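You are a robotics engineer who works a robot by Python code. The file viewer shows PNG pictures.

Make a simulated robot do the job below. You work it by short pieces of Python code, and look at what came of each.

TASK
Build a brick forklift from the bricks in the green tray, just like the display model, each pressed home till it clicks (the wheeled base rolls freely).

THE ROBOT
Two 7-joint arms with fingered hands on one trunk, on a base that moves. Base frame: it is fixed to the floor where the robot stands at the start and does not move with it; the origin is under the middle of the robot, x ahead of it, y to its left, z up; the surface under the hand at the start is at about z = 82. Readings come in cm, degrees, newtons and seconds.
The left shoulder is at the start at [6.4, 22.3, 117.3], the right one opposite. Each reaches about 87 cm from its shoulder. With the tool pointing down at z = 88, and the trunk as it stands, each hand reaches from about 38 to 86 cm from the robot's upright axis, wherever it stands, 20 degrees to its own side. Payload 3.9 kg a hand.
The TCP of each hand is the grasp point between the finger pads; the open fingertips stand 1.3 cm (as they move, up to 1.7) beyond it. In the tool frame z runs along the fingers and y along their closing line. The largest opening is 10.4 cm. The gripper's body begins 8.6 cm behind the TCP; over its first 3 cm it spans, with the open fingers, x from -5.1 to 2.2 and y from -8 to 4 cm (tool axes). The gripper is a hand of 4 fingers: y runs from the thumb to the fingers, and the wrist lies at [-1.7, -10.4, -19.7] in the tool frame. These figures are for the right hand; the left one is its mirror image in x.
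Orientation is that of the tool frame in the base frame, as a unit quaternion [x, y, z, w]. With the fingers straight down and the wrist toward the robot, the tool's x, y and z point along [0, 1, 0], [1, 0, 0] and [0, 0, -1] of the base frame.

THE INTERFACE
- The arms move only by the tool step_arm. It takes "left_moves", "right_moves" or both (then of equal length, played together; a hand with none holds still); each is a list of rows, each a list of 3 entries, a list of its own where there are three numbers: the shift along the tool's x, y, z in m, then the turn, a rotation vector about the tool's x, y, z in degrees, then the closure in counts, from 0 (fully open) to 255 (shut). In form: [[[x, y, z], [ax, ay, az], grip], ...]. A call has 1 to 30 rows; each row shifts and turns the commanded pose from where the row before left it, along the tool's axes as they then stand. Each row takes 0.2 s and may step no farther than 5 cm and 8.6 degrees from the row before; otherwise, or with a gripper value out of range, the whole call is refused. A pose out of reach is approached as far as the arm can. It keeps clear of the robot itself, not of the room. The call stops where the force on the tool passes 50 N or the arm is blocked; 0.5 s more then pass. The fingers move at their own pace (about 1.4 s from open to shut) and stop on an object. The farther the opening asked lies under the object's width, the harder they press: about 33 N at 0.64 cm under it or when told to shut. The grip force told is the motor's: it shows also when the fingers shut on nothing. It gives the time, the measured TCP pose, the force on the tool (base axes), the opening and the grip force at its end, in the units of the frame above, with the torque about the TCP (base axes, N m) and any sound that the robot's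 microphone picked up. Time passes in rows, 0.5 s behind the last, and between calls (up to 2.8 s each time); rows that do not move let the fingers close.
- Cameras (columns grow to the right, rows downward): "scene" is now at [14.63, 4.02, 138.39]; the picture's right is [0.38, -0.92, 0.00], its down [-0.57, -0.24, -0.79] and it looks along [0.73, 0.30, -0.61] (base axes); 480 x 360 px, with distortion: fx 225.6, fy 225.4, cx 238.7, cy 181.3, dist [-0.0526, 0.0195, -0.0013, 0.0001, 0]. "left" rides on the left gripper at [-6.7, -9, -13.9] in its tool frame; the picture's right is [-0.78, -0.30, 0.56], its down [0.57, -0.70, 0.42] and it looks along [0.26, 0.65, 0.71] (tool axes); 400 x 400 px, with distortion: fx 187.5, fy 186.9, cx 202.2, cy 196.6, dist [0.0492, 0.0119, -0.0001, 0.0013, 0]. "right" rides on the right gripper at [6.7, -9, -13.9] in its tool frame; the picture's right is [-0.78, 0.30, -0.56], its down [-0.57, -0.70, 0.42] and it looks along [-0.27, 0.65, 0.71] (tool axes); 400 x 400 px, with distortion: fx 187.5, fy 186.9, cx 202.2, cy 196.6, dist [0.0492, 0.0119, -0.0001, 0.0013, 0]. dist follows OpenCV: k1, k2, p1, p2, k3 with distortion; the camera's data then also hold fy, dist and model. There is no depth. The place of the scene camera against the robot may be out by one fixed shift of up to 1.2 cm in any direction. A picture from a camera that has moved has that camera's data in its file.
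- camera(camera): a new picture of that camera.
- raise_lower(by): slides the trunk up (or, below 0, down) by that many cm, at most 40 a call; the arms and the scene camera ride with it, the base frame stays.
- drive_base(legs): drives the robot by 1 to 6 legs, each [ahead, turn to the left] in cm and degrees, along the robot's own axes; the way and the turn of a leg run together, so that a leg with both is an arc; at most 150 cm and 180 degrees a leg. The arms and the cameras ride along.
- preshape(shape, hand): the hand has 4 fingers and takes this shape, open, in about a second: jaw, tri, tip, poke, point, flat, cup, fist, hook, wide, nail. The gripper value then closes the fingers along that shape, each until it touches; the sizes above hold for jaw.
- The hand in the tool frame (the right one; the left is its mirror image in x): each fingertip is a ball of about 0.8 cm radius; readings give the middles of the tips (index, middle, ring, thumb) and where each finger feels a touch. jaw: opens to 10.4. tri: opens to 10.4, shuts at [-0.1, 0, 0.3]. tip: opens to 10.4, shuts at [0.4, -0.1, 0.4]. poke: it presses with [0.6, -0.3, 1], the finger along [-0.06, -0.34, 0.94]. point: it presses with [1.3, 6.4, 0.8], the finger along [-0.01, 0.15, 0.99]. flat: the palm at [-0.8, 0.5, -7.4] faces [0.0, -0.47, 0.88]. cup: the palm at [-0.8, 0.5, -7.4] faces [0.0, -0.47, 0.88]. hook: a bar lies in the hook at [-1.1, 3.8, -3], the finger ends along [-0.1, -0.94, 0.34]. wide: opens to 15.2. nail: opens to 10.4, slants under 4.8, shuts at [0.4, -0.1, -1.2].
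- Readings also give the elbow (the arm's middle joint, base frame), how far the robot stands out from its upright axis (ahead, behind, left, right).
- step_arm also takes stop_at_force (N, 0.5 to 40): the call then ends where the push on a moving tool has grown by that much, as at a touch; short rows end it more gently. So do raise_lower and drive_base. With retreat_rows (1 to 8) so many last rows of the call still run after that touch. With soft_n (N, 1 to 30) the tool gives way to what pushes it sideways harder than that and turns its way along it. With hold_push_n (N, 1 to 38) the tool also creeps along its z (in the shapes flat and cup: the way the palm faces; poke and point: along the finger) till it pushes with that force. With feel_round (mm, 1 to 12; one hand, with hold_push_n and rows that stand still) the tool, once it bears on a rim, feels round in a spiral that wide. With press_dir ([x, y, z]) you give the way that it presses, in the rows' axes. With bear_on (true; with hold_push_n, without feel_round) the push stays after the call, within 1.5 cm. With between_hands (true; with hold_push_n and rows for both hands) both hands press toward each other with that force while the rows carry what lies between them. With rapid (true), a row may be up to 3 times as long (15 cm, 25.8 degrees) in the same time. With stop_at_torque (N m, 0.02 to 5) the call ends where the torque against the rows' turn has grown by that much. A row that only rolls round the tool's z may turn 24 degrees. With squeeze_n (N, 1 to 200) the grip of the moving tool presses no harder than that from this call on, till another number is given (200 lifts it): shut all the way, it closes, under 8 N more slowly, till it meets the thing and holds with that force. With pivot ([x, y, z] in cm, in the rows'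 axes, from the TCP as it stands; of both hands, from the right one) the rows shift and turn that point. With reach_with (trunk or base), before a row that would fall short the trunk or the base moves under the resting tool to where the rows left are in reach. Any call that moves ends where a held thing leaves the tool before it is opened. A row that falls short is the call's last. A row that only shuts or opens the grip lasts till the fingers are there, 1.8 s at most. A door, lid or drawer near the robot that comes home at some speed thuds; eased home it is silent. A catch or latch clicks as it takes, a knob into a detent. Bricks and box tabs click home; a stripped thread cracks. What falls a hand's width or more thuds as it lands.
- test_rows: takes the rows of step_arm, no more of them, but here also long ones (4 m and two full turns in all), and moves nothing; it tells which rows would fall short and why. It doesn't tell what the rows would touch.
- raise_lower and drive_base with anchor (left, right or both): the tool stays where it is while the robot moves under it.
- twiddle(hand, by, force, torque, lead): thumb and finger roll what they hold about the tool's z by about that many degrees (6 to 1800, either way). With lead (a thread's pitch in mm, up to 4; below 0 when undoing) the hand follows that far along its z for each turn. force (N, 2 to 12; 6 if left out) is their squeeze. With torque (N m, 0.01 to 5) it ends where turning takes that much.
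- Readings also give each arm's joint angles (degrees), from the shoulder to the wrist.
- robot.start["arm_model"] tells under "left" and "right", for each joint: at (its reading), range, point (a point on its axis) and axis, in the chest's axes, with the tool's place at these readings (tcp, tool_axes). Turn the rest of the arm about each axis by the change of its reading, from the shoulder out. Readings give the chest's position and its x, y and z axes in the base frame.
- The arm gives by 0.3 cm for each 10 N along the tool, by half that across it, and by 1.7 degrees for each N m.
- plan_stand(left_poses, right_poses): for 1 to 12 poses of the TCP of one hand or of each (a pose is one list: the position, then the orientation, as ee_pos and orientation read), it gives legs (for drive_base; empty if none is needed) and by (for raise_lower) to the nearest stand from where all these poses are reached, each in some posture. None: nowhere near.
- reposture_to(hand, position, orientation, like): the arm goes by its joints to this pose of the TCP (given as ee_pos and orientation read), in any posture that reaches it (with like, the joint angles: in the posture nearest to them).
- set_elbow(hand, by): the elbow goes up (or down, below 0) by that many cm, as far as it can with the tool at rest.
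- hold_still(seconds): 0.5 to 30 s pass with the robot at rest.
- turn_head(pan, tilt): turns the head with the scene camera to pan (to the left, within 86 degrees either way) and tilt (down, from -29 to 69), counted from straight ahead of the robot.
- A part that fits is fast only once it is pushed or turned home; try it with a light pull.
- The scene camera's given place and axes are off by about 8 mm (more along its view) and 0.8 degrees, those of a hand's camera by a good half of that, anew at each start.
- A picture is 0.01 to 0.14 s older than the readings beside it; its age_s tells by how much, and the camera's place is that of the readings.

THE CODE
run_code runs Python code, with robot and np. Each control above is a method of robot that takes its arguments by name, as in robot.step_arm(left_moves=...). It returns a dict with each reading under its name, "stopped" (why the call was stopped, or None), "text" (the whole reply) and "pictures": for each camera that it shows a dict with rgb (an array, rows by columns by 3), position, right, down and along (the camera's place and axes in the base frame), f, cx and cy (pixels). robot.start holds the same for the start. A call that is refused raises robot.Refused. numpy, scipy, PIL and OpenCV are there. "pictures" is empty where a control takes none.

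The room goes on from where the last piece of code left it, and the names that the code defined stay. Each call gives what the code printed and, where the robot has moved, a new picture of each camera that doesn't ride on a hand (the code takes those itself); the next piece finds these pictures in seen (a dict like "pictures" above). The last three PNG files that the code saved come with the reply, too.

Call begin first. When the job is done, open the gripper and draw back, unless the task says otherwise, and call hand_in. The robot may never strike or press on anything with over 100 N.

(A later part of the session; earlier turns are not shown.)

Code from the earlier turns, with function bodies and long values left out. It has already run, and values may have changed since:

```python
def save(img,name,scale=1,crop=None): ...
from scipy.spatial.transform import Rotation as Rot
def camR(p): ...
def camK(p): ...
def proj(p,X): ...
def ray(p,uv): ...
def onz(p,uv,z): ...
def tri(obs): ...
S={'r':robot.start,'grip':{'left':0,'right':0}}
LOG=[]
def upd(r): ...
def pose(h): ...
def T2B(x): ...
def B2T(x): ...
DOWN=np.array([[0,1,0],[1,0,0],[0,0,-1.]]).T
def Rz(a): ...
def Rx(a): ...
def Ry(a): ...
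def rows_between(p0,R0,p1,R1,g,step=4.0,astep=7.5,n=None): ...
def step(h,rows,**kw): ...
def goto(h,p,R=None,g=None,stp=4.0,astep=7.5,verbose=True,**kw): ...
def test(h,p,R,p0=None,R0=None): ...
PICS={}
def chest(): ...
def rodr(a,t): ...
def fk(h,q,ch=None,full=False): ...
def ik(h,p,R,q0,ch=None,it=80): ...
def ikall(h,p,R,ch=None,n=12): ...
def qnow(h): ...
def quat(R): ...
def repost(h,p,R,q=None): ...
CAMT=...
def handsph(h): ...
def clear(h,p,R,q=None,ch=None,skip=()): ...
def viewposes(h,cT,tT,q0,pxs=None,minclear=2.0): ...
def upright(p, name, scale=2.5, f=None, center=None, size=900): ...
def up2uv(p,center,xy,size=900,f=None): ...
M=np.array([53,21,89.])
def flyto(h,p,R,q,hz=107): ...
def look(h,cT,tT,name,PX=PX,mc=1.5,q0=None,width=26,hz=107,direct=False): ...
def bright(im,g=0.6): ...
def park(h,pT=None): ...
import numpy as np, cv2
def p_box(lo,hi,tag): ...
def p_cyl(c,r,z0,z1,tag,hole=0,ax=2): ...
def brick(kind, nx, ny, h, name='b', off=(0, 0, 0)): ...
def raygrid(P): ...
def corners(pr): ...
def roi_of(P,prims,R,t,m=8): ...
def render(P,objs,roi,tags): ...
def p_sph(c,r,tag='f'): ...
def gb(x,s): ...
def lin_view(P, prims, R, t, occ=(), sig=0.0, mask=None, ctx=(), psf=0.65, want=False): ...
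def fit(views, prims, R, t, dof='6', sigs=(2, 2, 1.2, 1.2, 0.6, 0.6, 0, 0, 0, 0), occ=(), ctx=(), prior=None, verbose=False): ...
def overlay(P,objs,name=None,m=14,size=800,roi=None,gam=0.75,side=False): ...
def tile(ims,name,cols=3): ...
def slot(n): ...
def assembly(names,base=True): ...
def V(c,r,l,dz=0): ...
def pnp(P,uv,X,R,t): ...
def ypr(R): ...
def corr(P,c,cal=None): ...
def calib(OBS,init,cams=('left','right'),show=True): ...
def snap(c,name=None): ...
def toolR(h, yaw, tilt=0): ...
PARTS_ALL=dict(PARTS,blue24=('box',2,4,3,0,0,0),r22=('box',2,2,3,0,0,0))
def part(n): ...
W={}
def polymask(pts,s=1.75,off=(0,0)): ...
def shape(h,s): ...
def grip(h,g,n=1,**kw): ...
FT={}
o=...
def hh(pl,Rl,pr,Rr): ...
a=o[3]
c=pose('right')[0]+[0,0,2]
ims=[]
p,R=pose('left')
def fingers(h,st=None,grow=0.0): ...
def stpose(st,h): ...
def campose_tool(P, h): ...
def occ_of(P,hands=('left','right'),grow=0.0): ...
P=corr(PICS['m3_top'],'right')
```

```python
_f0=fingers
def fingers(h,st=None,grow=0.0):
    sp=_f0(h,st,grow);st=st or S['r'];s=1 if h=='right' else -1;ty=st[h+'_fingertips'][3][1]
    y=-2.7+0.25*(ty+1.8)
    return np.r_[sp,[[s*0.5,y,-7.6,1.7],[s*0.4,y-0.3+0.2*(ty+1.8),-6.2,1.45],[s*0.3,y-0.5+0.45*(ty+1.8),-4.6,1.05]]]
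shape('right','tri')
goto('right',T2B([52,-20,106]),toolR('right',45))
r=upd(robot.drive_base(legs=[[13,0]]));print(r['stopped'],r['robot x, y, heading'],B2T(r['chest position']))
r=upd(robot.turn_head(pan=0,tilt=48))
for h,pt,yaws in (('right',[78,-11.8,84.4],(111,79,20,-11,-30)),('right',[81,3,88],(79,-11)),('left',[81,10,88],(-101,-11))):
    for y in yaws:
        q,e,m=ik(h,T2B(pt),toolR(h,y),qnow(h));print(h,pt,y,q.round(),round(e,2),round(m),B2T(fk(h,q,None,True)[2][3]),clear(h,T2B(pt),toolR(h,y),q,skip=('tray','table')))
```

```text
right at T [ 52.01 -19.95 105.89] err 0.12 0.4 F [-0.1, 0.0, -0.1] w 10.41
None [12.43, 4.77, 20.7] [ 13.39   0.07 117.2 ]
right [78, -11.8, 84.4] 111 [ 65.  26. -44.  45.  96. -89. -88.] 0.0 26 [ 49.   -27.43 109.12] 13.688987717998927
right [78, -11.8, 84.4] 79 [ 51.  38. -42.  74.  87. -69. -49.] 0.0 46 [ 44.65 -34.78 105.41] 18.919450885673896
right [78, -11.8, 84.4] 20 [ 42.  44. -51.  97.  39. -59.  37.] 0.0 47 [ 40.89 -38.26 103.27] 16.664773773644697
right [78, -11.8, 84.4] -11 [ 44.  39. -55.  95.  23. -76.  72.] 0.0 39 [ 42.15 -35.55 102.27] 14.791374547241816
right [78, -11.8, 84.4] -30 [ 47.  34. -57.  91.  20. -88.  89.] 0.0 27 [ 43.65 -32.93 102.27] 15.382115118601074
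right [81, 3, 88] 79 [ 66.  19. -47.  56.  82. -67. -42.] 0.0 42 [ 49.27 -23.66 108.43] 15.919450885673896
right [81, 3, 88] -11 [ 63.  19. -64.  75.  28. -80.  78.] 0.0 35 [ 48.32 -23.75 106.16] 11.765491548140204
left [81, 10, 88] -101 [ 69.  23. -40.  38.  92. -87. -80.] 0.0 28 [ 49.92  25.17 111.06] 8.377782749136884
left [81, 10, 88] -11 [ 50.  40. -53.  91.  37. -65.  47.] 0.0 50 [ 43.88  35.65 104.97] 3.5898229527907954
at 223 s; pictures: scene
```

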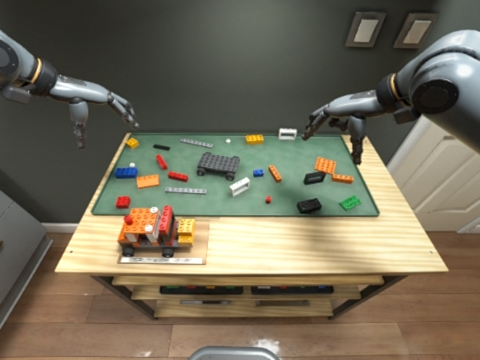

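```python
def gw(w): return int(np.clip(round((10.4-w)/10.4*255),0,255))
def yawof(R): return ypr(R)[0]
def wrap(a,m=360): return (a+m/2)%m-m/2
BUILT=[]
def isround(n): return n!='base' and PARTS_ALL[n][0]=='round'
def others(n,c,rad=12):
    o=[]
    for m in W:
        if m!=n and m not in BUILT and m not in HELD and np.linalg.norm(W[m][1]-c)<rad+(5 if m=='base' else 0): o.append((assembly(BUILT) if m=='base' else part(m),*W[m]))
    return o
HELD={}
def refit(h,n,name=None,sigs=(1.5,1,1,.5,0,0),P=None):
    P=P or snap(h);R,t=W[n];occ=occ_of(P)
    pr=assembly(BUILT) if n=='base' else part(n)
    R2,t2,inf=fit([P],pr,R,t,'xy' if isround(n) else 'xyyaw',sigs=sigs,occ=occ+others(n,t))
    print('refit',n,B2T(t2),'yaw %.1f'%yawof(R2),'moved',B2T(t2-t),'%.1f'%wrap(yawof(R2)-yawof(R)),inf['sc']);W[n]=(R2,t2)
    if name: overlay(P,[(pr,R2,t2)],name,m=30,size=600,side=True)
    return P
def grasp_pose(h,n,G):
    # G: dict(dyaw = hand yaw minus part yaw, pt = grip point in the part frame (ball centre height in z), tp = that point in the tool frame, tilt)
    R,t=W[n];Rt=R@Rz(G['dyaw'])@DOWN@G.get('tilt',np.eye(3))
    return t+R@np.array(G['pt'],float)-Rt@np.array(G['tp'],float),Rt
def status(r,h):
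    print({k:v for k,v in r.items() if (k.startswith(h) and k.split('_',1)[1] not in('ee_pos','orientation','joint angles','shape')) or k not in robot.start and k not in('pictures',) and not k.startswith(('left','right'))},r['stopped'])
h='right';n='o14a';G=dict(dyaw=0,pt=(0,0,1.5),tp=(-0.1,-0.08,0.38),w=3.2)
p,R=grasp_pose(h,n,G)
goto(h,p+[0,0,12],R,g=gw(G['w']));goto(h,p+[0,0,4],R,stop_at_force=5)
P=refit(h,n,'a.png');save(P['rgb'],'b.png',2)
```

```text
right at T [ 78.   -11.5   96.31] err 0.29 0.5 F [0.0, -0.6, 0.6] w 3.09
right at T [ 77.62 -12.02  88.5 ] err 0.39 0.8 F [-0.3, -0.6, -0.9] w 3.09
refit o14a [ 77.91 -11.93  82.5 ] yaw 111.0 moved [-0.08 -0.14  0.  ] 0.1 [0.7]
at 229 s; pictures: scene, a.png, b.png
```

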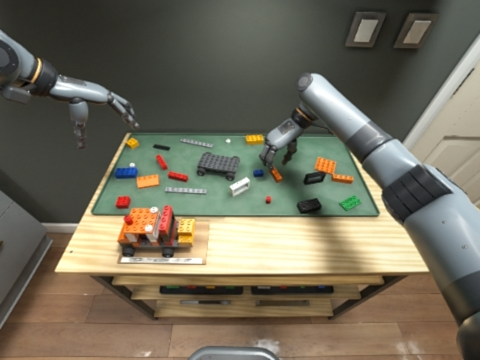

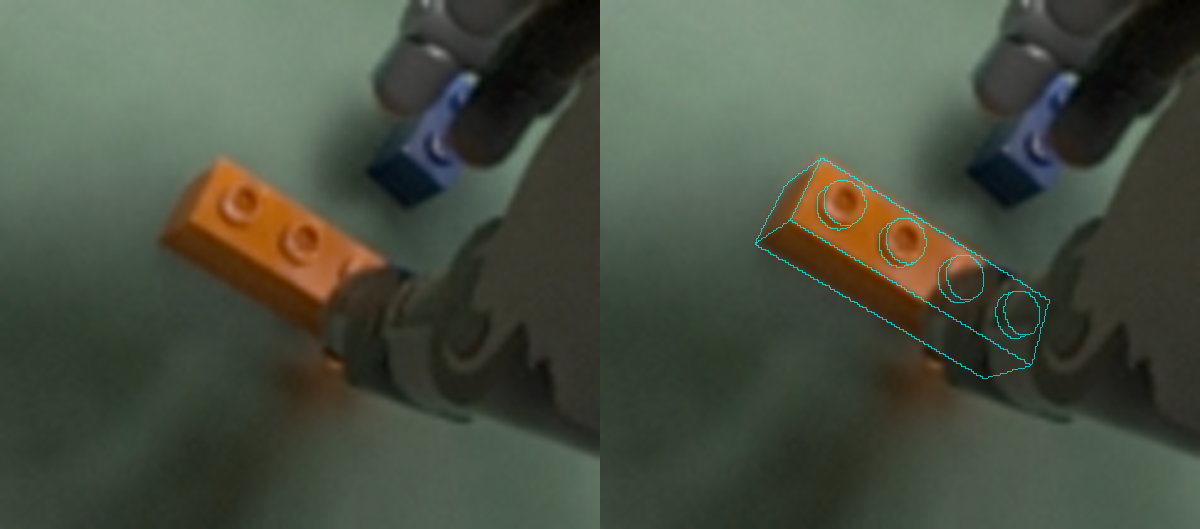

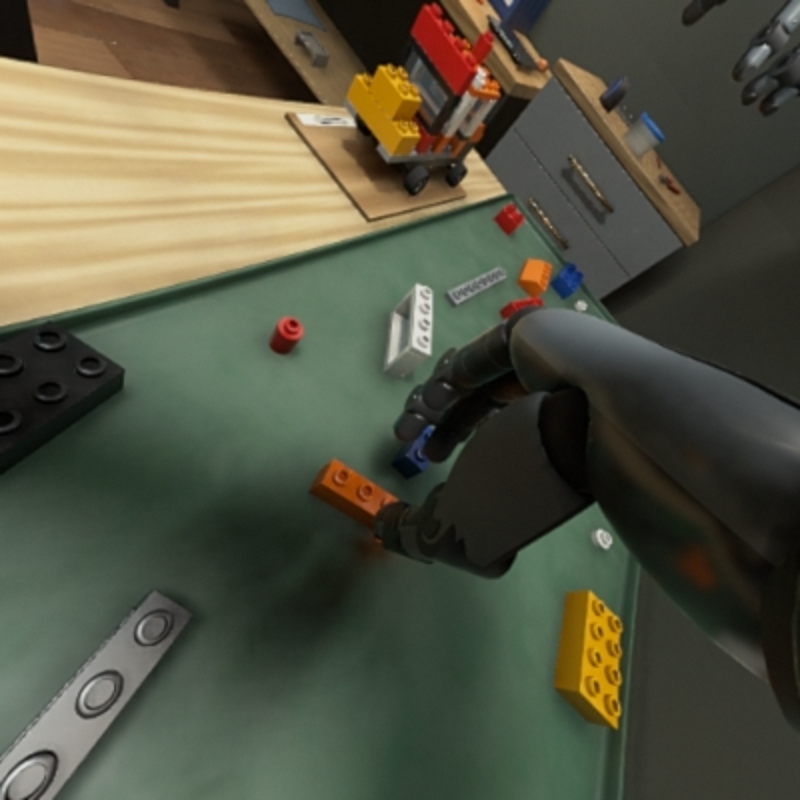

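```python
def rel(P,n,R,t,pr=None):
    R2,t2,inf=fit([P],pr or part(n),R,t,'xyyaw',sigs=(1,.5,0,0),occ=occ_of(P,(P['cam'],)))
    return B2T(P['position']-t2)
P0_=snap(h);base=None
for d in ([0,0,0],[0,0,0],[0.1,0,0],[0.1,0,0],[0,0.1,0],[-0.2,-0.1,0],[0.03,0,0],[0.03,0,0],[0,0,0]):
    Rt=pose(h)[1];r=step(h,[[(Rt.T@T2B(d)/100).tolist(),[0,0,0],S['grip'][h]]]);P=snap(h)
    Q=dict(P0_,rgb=P['rgb'])
    print(d,'tcp',B2T(pose(h)[0]),'cam',B2T(P['position']),'vis',rel(Q,n,*W[n]))
```

```text
[0, 0, 0] tcp [ 77.61 -12.02  88.53] cam [ 74.   -23.04 102.54] vis [ -3.9  -11.09  20.01]
[0, 0, 0] tcp [ 77.62 -12.02  88.53] cam [ 74.01 -23.05 102.54] vis [ -3.89 -11.1   20.01]
[0.1, 0, 0] tcp [ 77.78 -11.97  88.5 ] cam [ 74.25 -22.99 102.53] vis [ -3.76 -11.07  20.01]
[0.1, 0, 0] tcp [ 78.02 -11.97  88.46] cam [ 74.32 -23.11 102.53] vis [ -3.67 -11.09  20.01]
[0, 0.1, 0] tcp [ 77.96 -11.85  88.38] cam [ 74.45 -22.99 102.52] vis [ -3.65 -11.01  20.01]
[-0.2, -0.1, 0] tcp [ 77.8  -11.87  88.44] cam [ 74.06 -23.   102.55] vis [ -3.87 -11.03  20.01]
[0.03, 0, 0] tcp [ 77.81 -11.86  88.43] cam [ 74.07 -23.   102.54] vis [ -3.85 -11.04  20.01]
[0.03, 0, 0] tcp [ 77.87 -11.85  88.39] cam [ 74.27 -23.04 102.56] vis [ -3.74 -11.01  20.01]
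[0, 0, 0] tcp [ 77.86 -11.86  88.39] cam [ 74.26 -23.04 102.56] vis [ -3.74 -11.01  20.01]
at 233 s; pictures: scene
```

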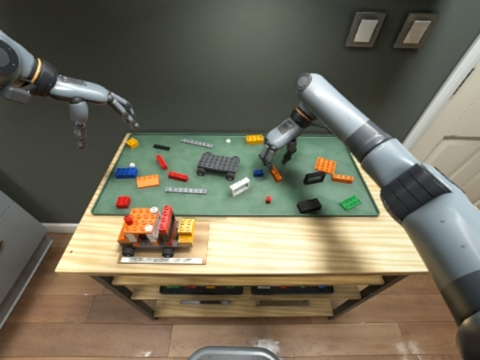

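```python
EST={}
def meas(h): return stpose(S['r'],h)
def pose(h): return EST[h] if h in EST else meas(h)
_upd0=upd
def upd(r,keep=False):
    _upd0(r)
    if not keep: EST.clear()
    return r
def step(h,rows,**kw):
    p,R=pose(h);p=p.copy();d=0
    for a,b,g in rows:
        p=p+R@np.array(a)*100;R=R@Rot.from_rotvec(b,degrees=True).as_matrix();d+=np.linalg.norm(a)*100+np.linalg.norm(b)/5
    r=upd(robot.step_arm(**{h+'_moves':rows},**kw),keep=True);S['grip'][h]=rows[-1][2]
    pm,Rm_=meas(h);k=0.5 if d>3 else 0.3 if d>0 else 0.0
    if r['stopped'] or np.linalg.norm(pm-p)>0.45 or 'hold_push_n' in kw or 'reach_with' in kw: k=1
    EST[h]=(p+k*(pm-p),Rot.from_rotvec(k*Rot.from_matrix(Rm_@R.T).as_rotvec()).as_matrix()@R)
    o='left' if h=='right' else 'right'
    if o in EST and np.linalg.norm(meas(o)[0]-EST[o][0])>0.35: del EST[o]
    ex={k:v for k,v in r.items() if k not in robot.start and not k.startswith(('left_','right_'))}
    if ex: print('  EXTRA',ex)
    return r
def move(h,dT,**kw):
    p,R=pose(h);return goto(h,p+T2B(dT),R,**kw)
p,R=grasp_pose(h,n,G)
goto(h,p+[0,0,1.5],R,stop_at_force=4);goto(h,p,R,stop_at_force=4)
Pa=refit(h,n)
r=grip(h,255,squeeze_n=18);r=grip(h,255,3);print(r['text'])
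Pb=snap(h)
def inhand(h,n,P,Rt0,tt0,sd=(0.15,0.15,0.15,0.08,0.08,0.08),sigs=(1.5,1,1,.5,0,0,0),ctx=(),extra=()):
    p,R=campose_tool(P,h);R0=R@Rt0;t0=p+R@tt0
    R2,t2,inf=fit([P],part(n),R0,t0,'6',sigs=sigs,occ=occ_of(P)+list(extra),prior=(R0,t0,sd),ctx=ctx)
    return R.T@R2,R.T@(t2-p),inf,(R2,t2)
p,R=campose_tool(Pa,h);HELD[n]=(h,R.T@W[n][0],R.T@(W[n][1]-p))
move(h,[0,0,4]);Pc=snap(h);ims=[]
for P in (Pb,Pc):
    Rt,tt,inf,Ww=inhand(h,n,P,*HELD[n][1:]);print(tt,HELD[n][2],np.degrees(Rot.from_matrix(Rt@HELD[n][1].T).as_rotvec()),inf['sc'])
    ims.append(overlay(P,[(part(n),*Ww)],m=25,size=600,side=True))
tile(ims,'a.png',1)
```

```text
EXTRA {"right joints allow a turn about the tool's z of": [190.0, -10.0]}
right at T [ 77.79 -11.9   85.88] err 0.01 0.1 F [0.8, -0.6, -0.6] w 3.09
  EXTRA {"right joints allow a turn about the tool's z of": [220.0, -10.0]}
right at T [ 77.75 -11.88  84.45] err 0.08 0.1 F [-2.5, -0.8, 3.1] w 3.1
refit o14a [ 78.1  -11.76  82.5 ] yaw 110.9 moved [0.19 0.18 0.  ] -0.1 [0.66]
  EXTRA {"right joints allow a turn about the tool's z of": [220.0, -10.0]}
  EXTRA {"right joints allow a turn about the tool's z of": [220.0, -10.0]}
clock: 237.8
left_ee_pos: [53.05, 52.07, 105.98]
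left_orientation: [0.84, 0.543, 0.002, -0.001]
left_wrist_force: [-0.3, 0.9, -0.1]
left_mean force: [0.1, -0.26, -0.19]
left_moment: [0.02, 0.01, 0.0]
left_gripper_width: 10.38
left_grasp_force: 0.1
left_shape: jaw
left_fingertips: [[-1.18, 5.98, 0.26], [1.07, 5.97, 0.43], [3.51, 5.93, 0.0], [-0.03, -6.02, 0.03]]
left_joint angles: [28.5, 78.3, -8.5, 113.7, 95.3, -74.2, -9.1]
left_elbow: [11.1, 57.21, 114.29]
right_ee_pos: [76.86, 16.67, 84.9]
right_orientation: [-0.357, 0.934, 0.0, 0.003]
right_wrist_force: [-0.2, 2.9, 9.7]
right_mean force: [-0.24, 4.12, 10.33]
right_moment: [0.1, 0.0, 0.05]
right_gripper_width: 0.0
right_grasp_force: 14.9
right_shape: tri
right_fingertips: [[0.75, 1.2, 0.6], [-1.07, -0.09, 0.05], [-2.95, -0.55, -6.1], [0.2, 0.22, -0.14]]
right_joint angles: [63.0, 26.1, -40.6, 47.1, 92.7, -90.4, -86.9]
right_elbow: [55.34, -8.77, 108.5]
right joints allow a turn about the tool's z of: [220.0, -10.0]
trunk travel left (down, up): [-62.5, 31.5]
robot x, y, heading: [12.42, 4.77, 20.7]
stands out: [75.0, 24.1, 57.1, 35.4]
chest position: [12.17, 4.77, 117.22]
chest axes: [[0.9349, 0.3549, 0.0006], [-0.3549, 0.9349, -0.0012], [-0.001, 0.001, 1.0]]
head pan, tilt: [0.1, 48.0]
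  EXTRA {"right joints allow a turn about the tool's z of": [180.0, -10.0]}
right at T [ 77.81 -11.81  88.38] err 0.81 0.7 F [-0.3, -0.1, -0.6] w 0.0
[-0.21 -0.33  2.17] [-0.37 -0.14  2.02] [-0.38  0.93  3.77] [0.46]
[-0.39 -0.14  2.05] [-0.37 -0.14  2.02] [-3.16  0.95 -3.5 ] [0.82]
at 239 s; pictures: scene, a.png
```

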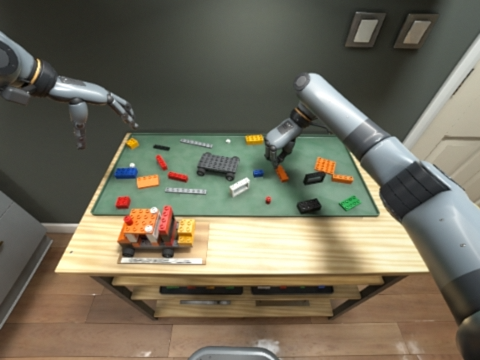

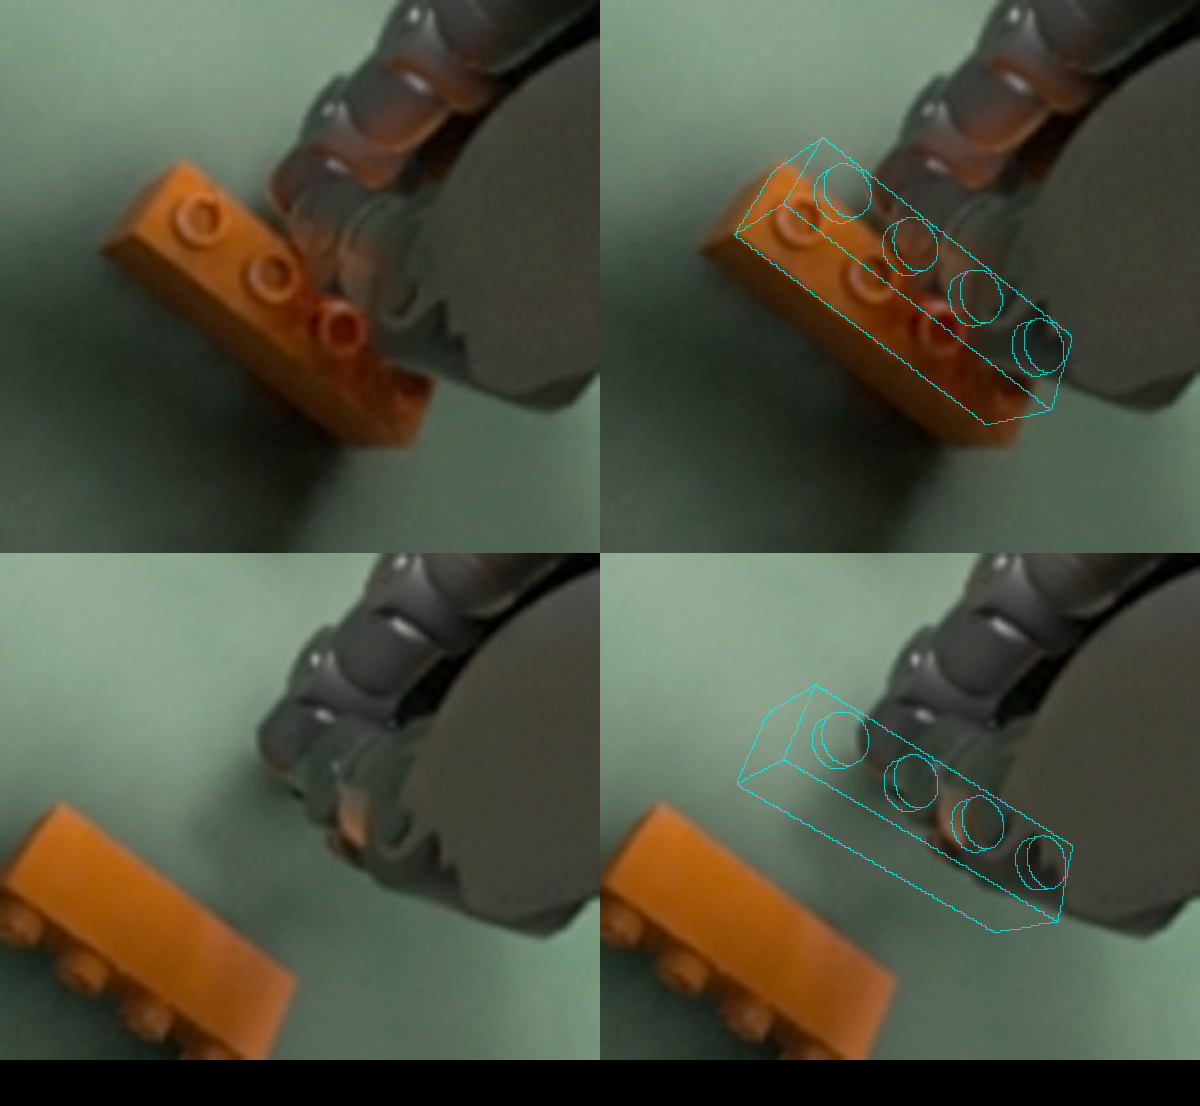

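```python
HELD.clear()
for t in LOG[-4:-2]: print('\n'.join(l for l in t.split('\n') if not l.startswith(('left','chest','head','trunk','robot','stands'))),'\n')
ims=[overlay(P,[(part(n),*W[n]),(part('blue'),*W['blue']),occ_of(P,('right',))[0]],roi=(140,150,260,280),size=600,side=True,gam=0.6) for P in (Pa,Pb)]
tile(ims,'a.png',1)
move(h,[0,0,3],g=gw(5));P=snap(h);save(bright(P['rgb'],.75),'b.png',2.5)
```

```text
clock: 235.2
right_ee_pos: [76.85, 16.38, 84.6]
right_orientation: [-0.359, 0.933, 0.001, 0.002]
right_wrist_force: [-2.5, -0.8, 3.1]
right_moment: [0.12, 0.04, 0.04]
right_gripper_width: 3.1
right_grasp_force: 0.1
right_shape: tri
right_fingertips: [[0.81, 2.28, 0.35], [-1.07, 2.36, 0.33], [-2.97, -0.64, -5.45], [-0.02, -2.4, 0.31]]
right_joint angles: [62.7, 26.2, -40.6, 47.0, 92.8, -90.4, -87.5]
right_elbow: [55.2, -8.86, 108.37]
right joints allow a turn about the tool's z of: [220.0, -10.0] 

clock: 236.5
right_ee_pos: [76.74, 16.72, 85.11]
right_orientation: [-0.359, 0.933, 0.002, 0.004]
right_wrist_force: [-1.6, 0.2, 14.8]
right_mean force: [-0.49, -0.03, 2.92]
right_moment: [0.03, 0.08, -0.01]
right_gripper_width: 0.0
right_grasp_force: 5.1
right_shape: tri
right_fingertips: [[0.7, 0.6, 0.44], [-1.13, 0.77, 0.49], [-2.97, -0.64, -5.45], [-0.02, -1.28, 0.29]]
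right_joint angles: [62.9, 26.3, -40.5, 47.5, 92.8, -90.5, -87.1]
right_elbow: [55.45, -8.8, 108.6]
right joints allow a turn about the tool's z of: [220.0, -10.0] 

  EXTRA {"right joints allow a turn about the tool's z of": [240.0, -20.0]}
right at T [ 77.87 -11.82  91.52] err 0.15 0.1 F [-0.4, 0.3, 0.6] w 3.23
at 240 s; pictures: scene, a.png, b.png
```

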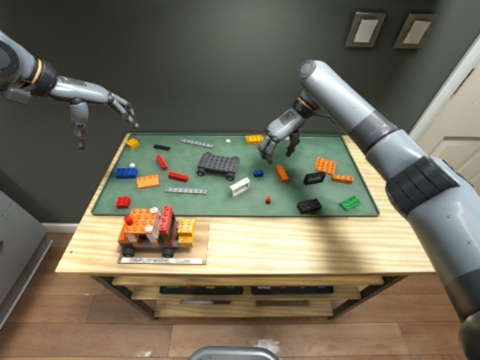

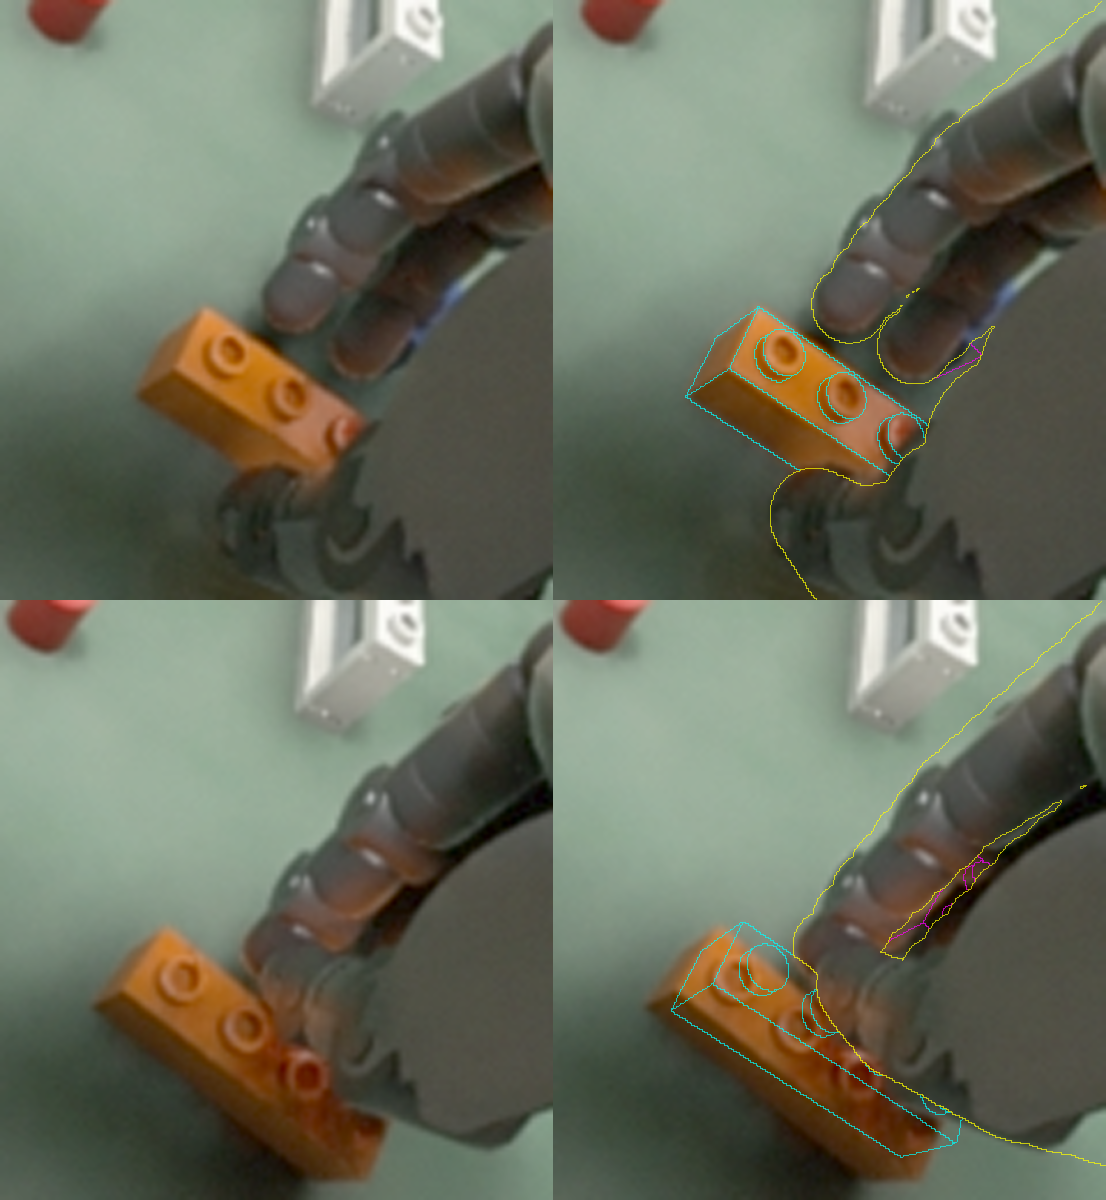

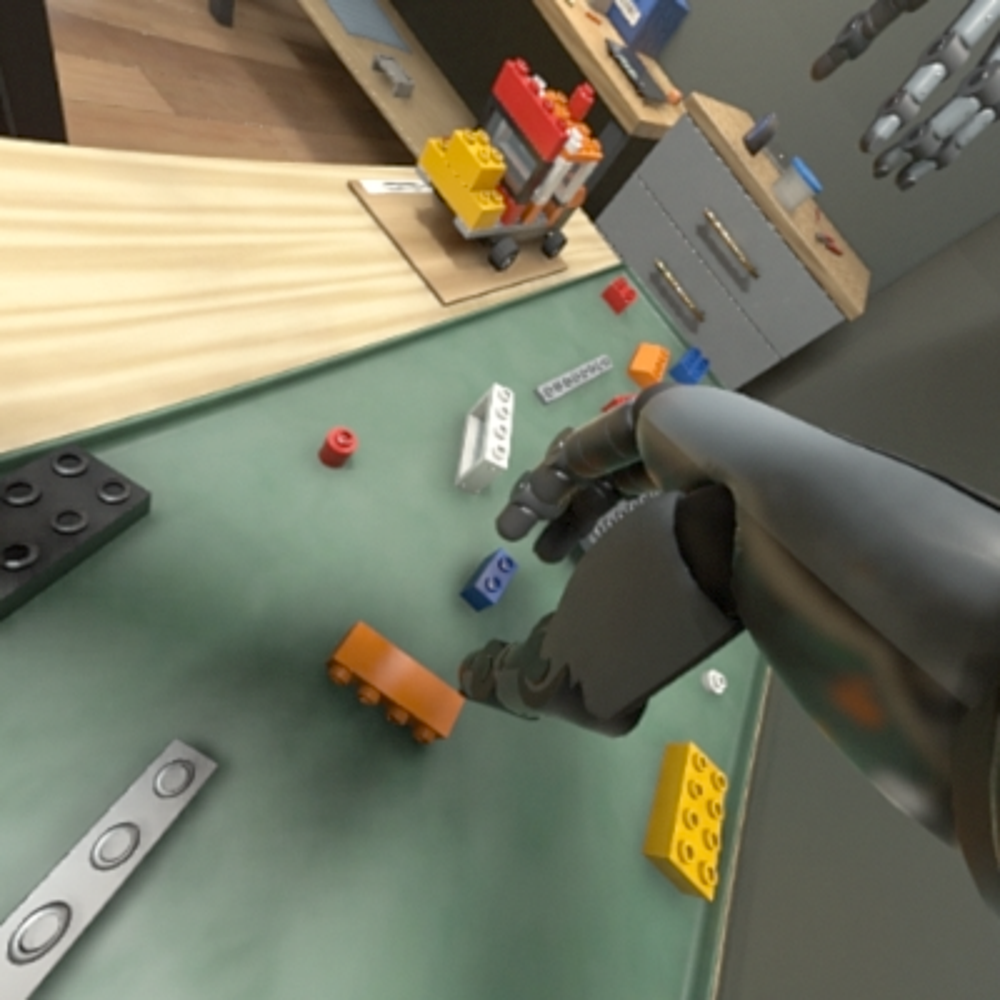

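```python
def step(h,rows,**kw):
    p,R=pose(h);p=p.copy();d=0
    for a,b,g in rows:
        p=p+R@np.array(a)*100;R=R@Rot.from_rotvec(b,degrees=True).as_matrix();d+=np.linalg.norm(a)*100+np.linalg.norm(b)/5
    r=upd(robot.step_arm(**{h+'_moves':rows},**kw),keep=True);S['grip'][h]=rows[-1][2]
    pm,Rm_=meas(h);k=0.5 if d>3 else 0.3 if d>0 else 0.0
    if r['stopped'] or np.linalg.norm(pm-p)>0.6 or 'hold_push_n' in kw or 'reach_with' in kw: k=1
    EST[h]=(p+k*(pm-p),Rot.from_rotvec(k*Rot.from_matrix(Rm_@R.T).as_rotvec()).as_matrix()@R)
    o='left' if h=='right' else 'right'
    if o in EST and np.linalg.norm(meas(o)[0]-EST[o][0])>0.35: del EST[o]
    ex={k:v for k,v in r.items() if k not in robot.start and not k.startswith(('left_','right_')) and 'joints allow' not in k}
    if ex: print('  EXTRA',ex)
    return r
def brief(h,r=None,tag=''):
    r=r or S['r'];ex={k.split('_',1)[1]:v for k,v in r.items() if k.startswith(h+'_') and k not in robot.start}
    print(tag,'T',B2T(r[h+'_ee_pos']),'F',B2T(r[h+'_wrist_force']).round(1),'M',B2T(r[h+'_moment']),'w',r[h+'_gripper_width'],'gf',r[h+'_grasp_force'],'tips',[r[h+'_fingertips'][i] for i in (0,1,3)],ex,r['stopped'] or '')
goto(h,T2B([87,-13,91]),toolR(h,45),g=gw(3.2));goto(h,T2B([87,-13,84.6]),stop_at_force=4);brief(h)
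for i in range(12):
    r=step(h,[[[0,0,0.0015],[0,0,0],S['grip'][h]]]+[[[0,0,0],[0,0,0],S['grip'][h]]]*3);brief(h,r,'%.2f'%pose(h)[0][2])
    if r[h+'_mean force'][2]>6: break
P=snap(h);print(campose_tool(P,h)[0])
move(h,[0,0,5])
```

```text
right at T [ 87.02 -12.99  90.96] err 0.05 0.2 F [0.5, -0.2, -0.5] w 3.07
right at T [ 87.02 -13.    84.54] err 0.06 0.2 F [0.4, -0.9, -0.1] w 3.07
 T [ 87.05 -13.    84.49] F [ 0.1 -1.  -0.1] M [-0.01  0.03  0.  ] w 3.07 gf 0.0 tips [[0.88, 2.36, 0.36], [-1.05, 2.39, 0.25], [0.0, -2.56, 0.28]] {} 
84.40 T [ 86.9  -12.98  84.42] F [-0.6 -0.1  0.2] M [-0.04 -0.02  0.01] w 3.07 gf 0.1 tips [[0.88, 2.36, 0.36], [-1.05, 2.39, 0.25], [0.0, -2.56, 0.28]] {'mean force': [-0.1, 0.07, -0.21]} 
84.24 T [ 86.92 -13.01  84.22] F [0.5 0.7 0.2] M [-0.03 -0.04 -0.01] w 3.07 gf 0.0 tips [[0.88, 2.36, 0.36], [-1.05, 2.39, 0.25], [0.0, -2.56, 0.28]] {'mean force': [-0.18, 0.15, 0.18]} 
84.05 T [ 86.98 -13.    83.95] F [-0.4 -0.4 -0.1] M [0.03 0.02 0.02] w 3.07 gf 0.0 tips [[0.88, 2.36, 0.36], [-1.05, 2.39, 0.25], [0.0, -2.56, 0.28]] {'mean force': [0.21, 0.15, 0.11]} 
83.90 T [ 86.87 -13.18  83.89] F [-0.9 -0.5 -0.3] M [ 0.02  0.   -0.01] w 3.07 gf 0.0 tips [[0.88, 2.36, 0.36], [-1.05, 2.39, 0.25], [0.0, -2.56, 0.28]] {'mean force': [-0.01, 0.23, 0.34]} 
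83.80 T [ 86.94 -13.07  83.92] F [-0.  -0.4 -0.1] M [-0.04 -0.01 -0.01] w 3.07 gf 0.1 tips [[0.88, 2.36, 0.36], [-1.05, 2.39, 0.25], [0.0, -2.56, 0.28]] {'mean force': [0.3, -0.1, -0.03]} 
83.68 T [ 86.87 -13.02  83.74] F [ 0.2 -0.1  2.4] M [ 0.03 -0.    0.02] w 3.06 gf 0.1 tips [[0.88, 2.36, 0.36], [-1.05, 2.39, 0.25], [0.0, -2.56, 0.28]] {'mean force': [-0.02, -0.07, 0.94]} 
83.59 T [ 86.85 -12.99  83.73] F [-0.1  0.1  5.6] M [0.06 0.05 0.05] w 3.09 gf 0.1 tips [[0.88, 2.36, 0.36], [-1.05, 2.39, 0.25], [0.0, -2.56, 0.28]] {'mean force': [-0.06, -0.26, 4.0]} 
83.49 T [ 86.95 -13.14  83.61] F [-1.4  0.9  8.6] M [0.08 0.05 0.03] w 3.11 gf 0.0 tips [[0.88, 2.36, 0.36], [-1.05, 2.39, 0.25], [0.0, -2.56, 0.28]] {'mean force': [-0.58, -0.05, 6.55]} 
[85.78 18.42 83.7 ]
right at T [ 86.89 -13.06  88.43] err 0.06 0.0 F [0.3, -1.0, 0.2] w 3.1
at 253 s; pictures: scene
```

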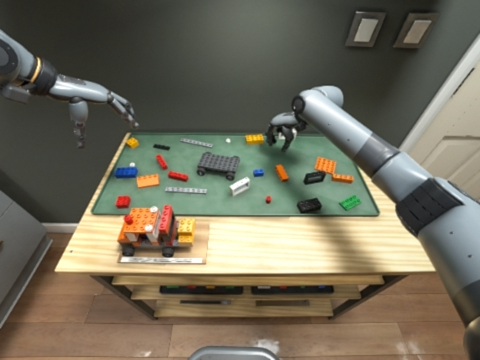

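```python
def settle(h,n=4): return grip(h,S['grip'][h],n)
def hover(h,n,G,name='a.png',high=12):
    p,R=grasp_pose(h,n,G);p0,R0=pose(h)
    z=max(p[2]+high,p0[2])
    if p0[2]<z-1: goto(h,[p0[0],p0[1],z],verbose=False,stp=3)
    goto(h,[p[0],p[1],z],R,g=gw(G['w']),verbose=False);goto(h,p+[0,0,G.get('hov',4)],R,stop_at_force=5);settle(h)
    return refit(h,n,name)
def descend(h,n,G):
    p,R=grasp_pose(h,n,G)
    goto(h,p+[0,0,G.get('pre',1.6)],R,stop_at_force=4,verbose=False);settle(h,2);goto(h,p,R,stop_at_force=4,verbose=False);r=settle(h,3);brief(h)
    P=snap(h);Rw,tw=W[n];p,R=campose_tool(P,h)
    R2,t2,inf=fit([P],part(n),Rw,tw,'xy' if isround(n) else 'xyyaw',sigs=(1.5,1,.5,0,0),occ=occ_of(P)+others(n,tw))
    print('in tool',R.T@(t2+R2@np.array(G['pt'],float)-p),'want',G['tp'],'dyaw %.1f'%wrap(yawof(R@DOWN.T)-yawof(R2)-G['dyaw']),inf['sc']);W[n]=(R2,t2)
    return P
W['o14a']=(W['o14a'][0],W['o14a'][1]+T2B([0.5,-1.5,0]))
n='o14b';G=dict(dyaw=180,pt=(0,0,1.25),tp=(-0.1,-0.08,0.36),w=2.9)
hover(h,n,G);Pa=descend(h,n,G)
overlay(Pa,[(part(n),*W[n]),occ_of(Pa,(h,))[0]],'b.png',m=25,size=600,side=True);
```

```text
right at T [ 76.5  -33.87  88.19] err 0.10 0.1 F [0.1, 1.1, 0.4] w 2.89
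refit o14b [ 76.46 -33.8   82.5 ] yaw 170.8 moved [0.01 0.18 0.  ] 0.0 [0.65]
 T [ 76.41 -33.85  84.08] F [-0.1 -0.2  0.7] M [0.   0.01 0.01] w 2.89 gf 0.1 tips [[0.87, 2.37, 0.38], [-1.11, 2.23, 0.42], [-0.01, -2.33, 0.29]] {'mean force': [0.17, -0.15, 0.09]} 
in tool [-0.1   0.12  0.29] want (-0.1, -0.08, 0.36) dyaw -0.2 [0.61]
at 264 s; pictures: scene, a.png, b.png
```

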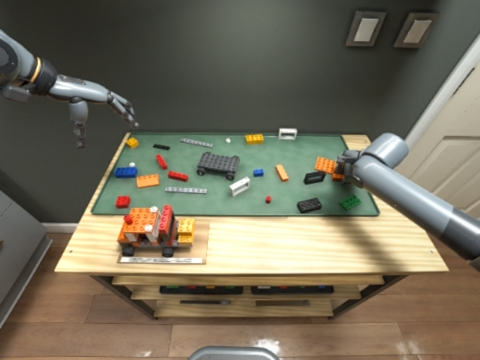

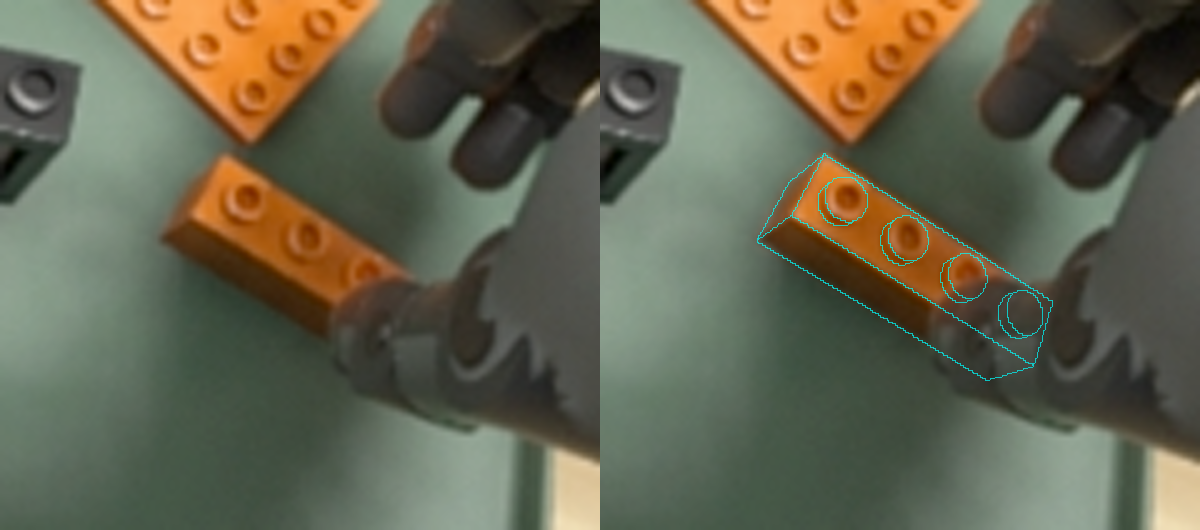

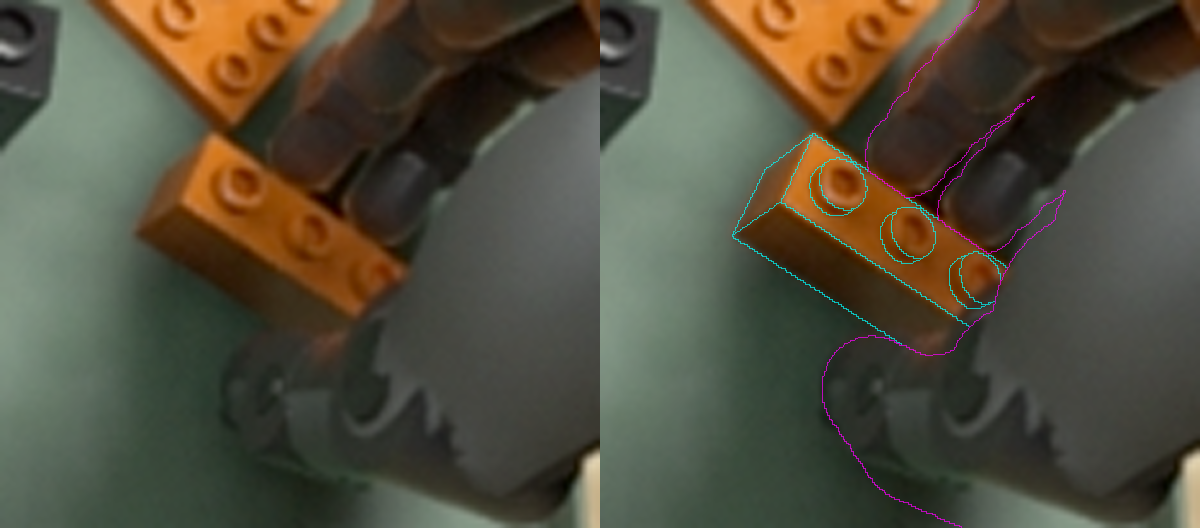

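```python
p,R=pose(h);goto(h,p+R@[0,0.13,0],R,verbose=False)
ims=[]
def peek(h,objs=(),size=450,roi=(150,160,260,270)):
    P=snap(h);u0,v0,u1,v1=roi
    if objs: return overlay(P,list(objs),roi=roi,size=size,gam=0.65)
    return cv2.resize(bright(P['rgb'][v0:v1,u0:u1],0.65),(size,size),interpolation=cv2.INTER_CUBIC)
for sq in (4,8,14):
    r=grip(h,255,squeeze_n=sq);r=settle(h,4);brief(h,r,'sq%d'%sq);ims.append(peek(h,[(part(n),*W[n])]))
    if r[h+'_gripper_width']<1.1 or abs(r[h+'_mean force'][2])>6: break
tile(ims,'a.png')
```

```text
sq4 T [ 76.52 -33.7   84.1 ] F [ 0.5 -0.5  0.6] M [-0.01  0.01  0.02] w 0.12 gf 4.2 tips [[0.65, 0.83, 0.56], [-1.12, 0.95, 0.41], [0.05, -1.34, 0.38]] {'mean force': [1.33, 0.59, 1.72], 'touch': [[0.72, 0.53, 0.56], [-1.08, 0.65, 0.43], None, [0.0, -0.96, 0.39]]}
at 267 s; pictures: scene, a.png
```

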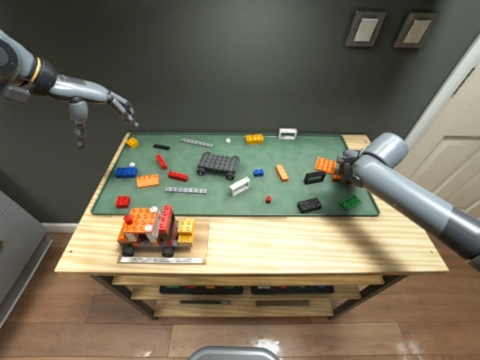

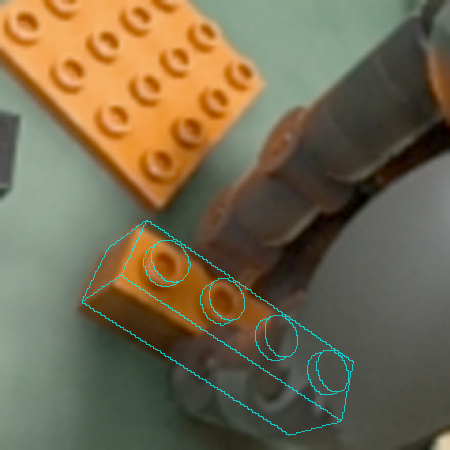

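```python
ims=[]
for i in range(3):
    r=settle(h,4);brief(h,r);P=snap(h)
    ims.append(overlay(P,[(part(n),*W[n]),occ_of(P,(h,))[0]],roi=(160,170,240,250),size=500,gam=0.55,side=True))
tile(ims,'a.png',1)
```

```text
T [ 76.52 -33.68  84.12] F [-0.6  0.1  1.1] M [-0.07  0.02  0.02] w 0.12 gf 4.4 tips [[0.65, 0.83, 0.56], [-1.12, 0.95, 0.41], [0.05, -1.34, 0.38]] {'mean force': [1.34, 0.4, 1.45], 'touch': [[0.7, 0.54, 0.53], [-1.04, 0.56, 0.4], None, [0.03, -1.12, 0.37]]} 
 T [ 76.52 -33.69  84.12] F [ 0.4 -0.3  0.7] M [-0.01 -0.01 -0.02] w 0.12 gf 4.2 tips [[0.65, 0.83, 0.56], [-1.12, 0.95, 0.41], [0.05, -1.34, 0.38]] {'mean force': [1.3, 0.93, 1.64], 'touch': [[0.69, 0.37, 0.52], [-1.08, 0.57, 0.33], None, [-0.04, -1.09, 0.42]]} 
 T [ 76.52 -33.69  84.12] F [-0.   1.1  0.7] M [-0.02  0.02  0.01] w 0.12 gf 4.5 tips [[0.65, 0.83, 0.56], [-1.12, 0.95, 0.41], [0.05, -1.34, 0.38]] {'mean force': [1.33, 0.49, 1.49], 'touch': [[0.69, 0.47, 0.52], [-1.16, 0.58, 0.44], None, [0.06, -1.13, 0.41]]}
at 270 s; pictures: scene, a.png
```

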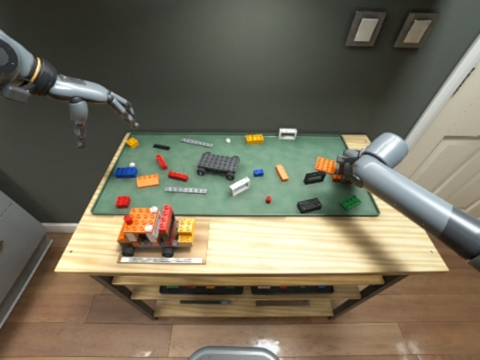

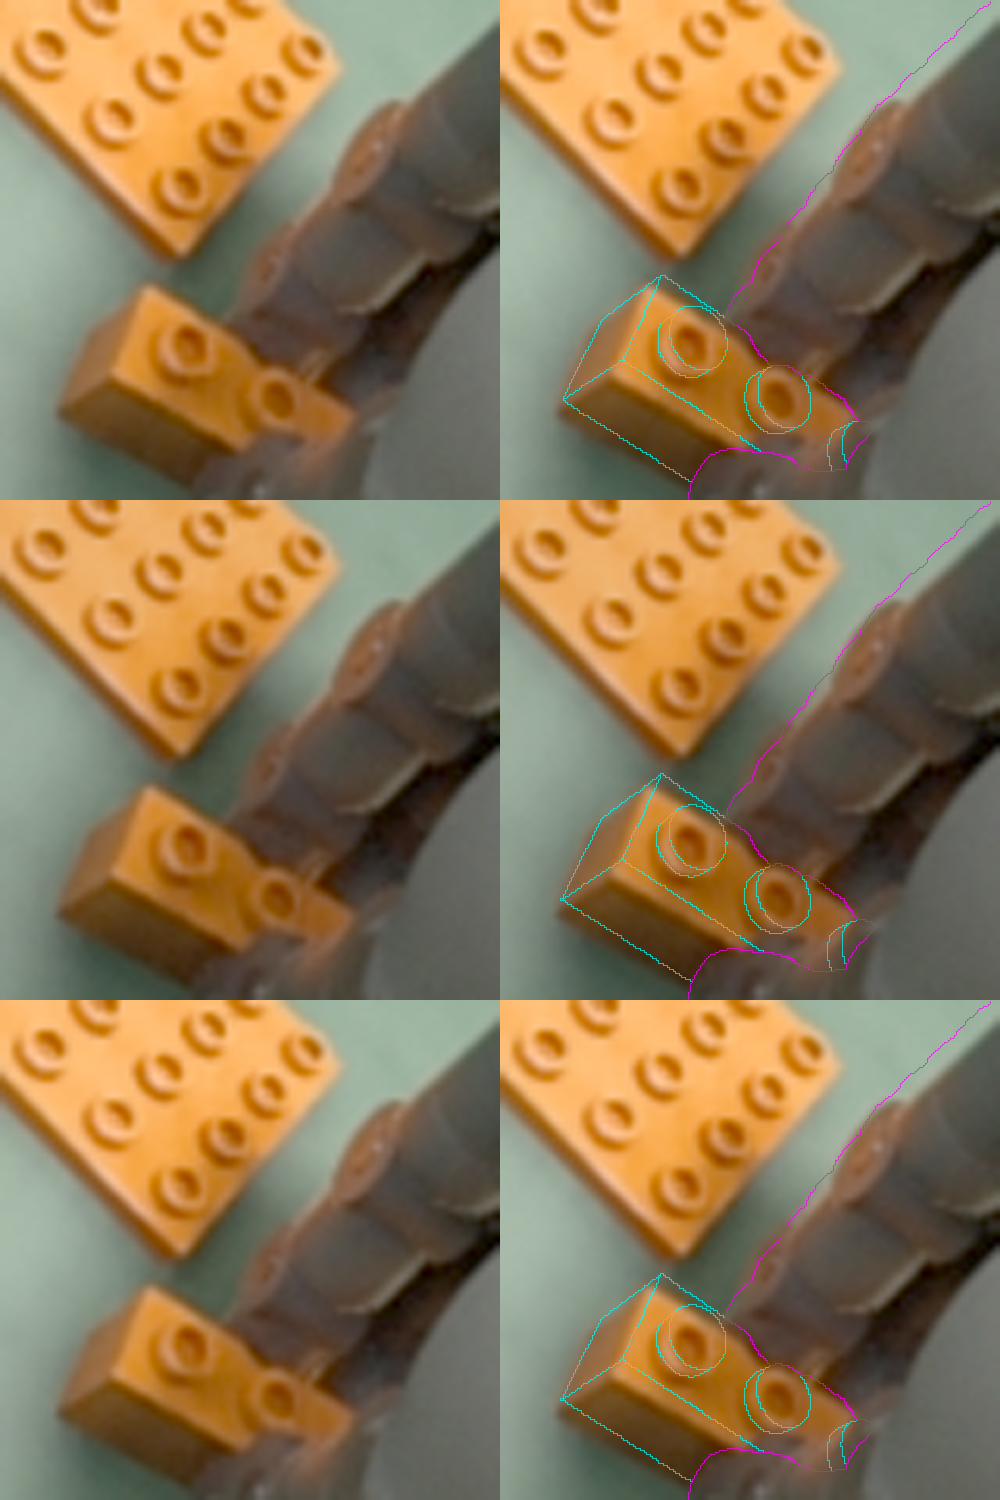

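```python
ims=[]
for w in (0.45,0.8,1.15,1.5,1.85,1.5,1.15,0.8):
    r=grip(h,gw(w));r=settle(h,5);brief(h,r,'w%.2f'%w);ims.append(peek(h,[(part(n),*W[n])],roi=(160,170,250,260),size=380))
tile(ims,'a.png',4)
```

```text
w0.45 T [ 76.54 -33.72  84.23] F [ 0.5 -0.1  5.4] M [-0.01 -0.1   0.  ] w 0.44 gf 0.1 tips [[0.81, 1.14, 0.44], [-1.11, 1.23, 0.46], [-0.08, -1.36, 0.38]] {'mean force': [0.19, 0.57, 3.08]} 
w0.80 T [ 76.51 -33.68  84.44] F [-1.1  0.3  4.4] M [-0.01 -0.04 -0.01] w 0.87 gf 0.1 tips [[0.88, 1.25, 0.4], [-1.08, 1.27, 0.44], [-0.09, -1.43, 0.35]] {'mean force': [-0.43, 0.3, 3.38]} 
w1.15 T [ 76.56 -33.69  84.34] F [-0.2  0.2  1. ] M [ 0.   -0.02  0.  ] w 1.05 gf 0.0 tips [[0.79, 1.42, 0.39], [-1.1, 1.38, 0.47], [0.05, -1.64, 0.37]] {'mean force': [-0.28, 0.01, 1.68]} 
w1.50 T [ 76.59 -33.7   84.29] F [0.5 0.7 0.3] M [-0.   -0.01  0.01] w 1.58 gf 0.0 tips [[0.72, 1.46, 0.47], [-1.1, 1.57, 0.37], [-0.01, -1.59, 0.24]] {'mean force': [-0.21, 0.0, 0.16]} 
w1.85 T [ 76.6  -33.7   84.28] F [ 0.3 -0.1 -0.1] M [-0.02  0.03 -0.04] w 1.87 gf 0.0 tips [[0.77, 1.71, 0.38], [-1.1, 1.57, 0.37], [-0.04, -1.77, 0.29]] {'mean force': [-0.02, -0.34, 0.32]} 
w1.50 T [ 76.56 -33.69  84.34] F [-1.3  0.2  0.8] M [0.   0.01 0.01] w 1.48 gf 3.4 tips [[0.82, 1.46, 0.41], [-1.16, 1.4, 0.38], [-0.01, -1.35, 0.32]] {'mean force': [-0.9, 0.18, 1.79]} 
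w1.15 T [ 76.72 -33.74  84.49] F [0.8 0.3 2.4] M [-0.03  0.04  0.02] w 1.2 gf 3.3 tips [[0.83, 1.16, 0.33], [-1.1, 1.29, 0.32], [-0.08, -1.4, 0.21]] {'mean force': [-0.22, 0.07, 3.54], 'touch': [None, None, None, [0.09, -0.81, 0.2]]} 
w0.80 T [ 76.71 -33.73  84.49] F [ 0.2 -0.4  3.7] M [-0.04  0.    0.03] w 1.2 gf 4.4 tips [[0.83, 1.16, 0.33], [-1.1, 1.29, 0.32], [-0.08, -1.4, 0.21]] {'mean force': [-0.4, -0.11, 4.19], 'touch': [None, None, None, [0.01, -0.74, 0.17]]}
at 286 s; pictures: scene, a.png
```

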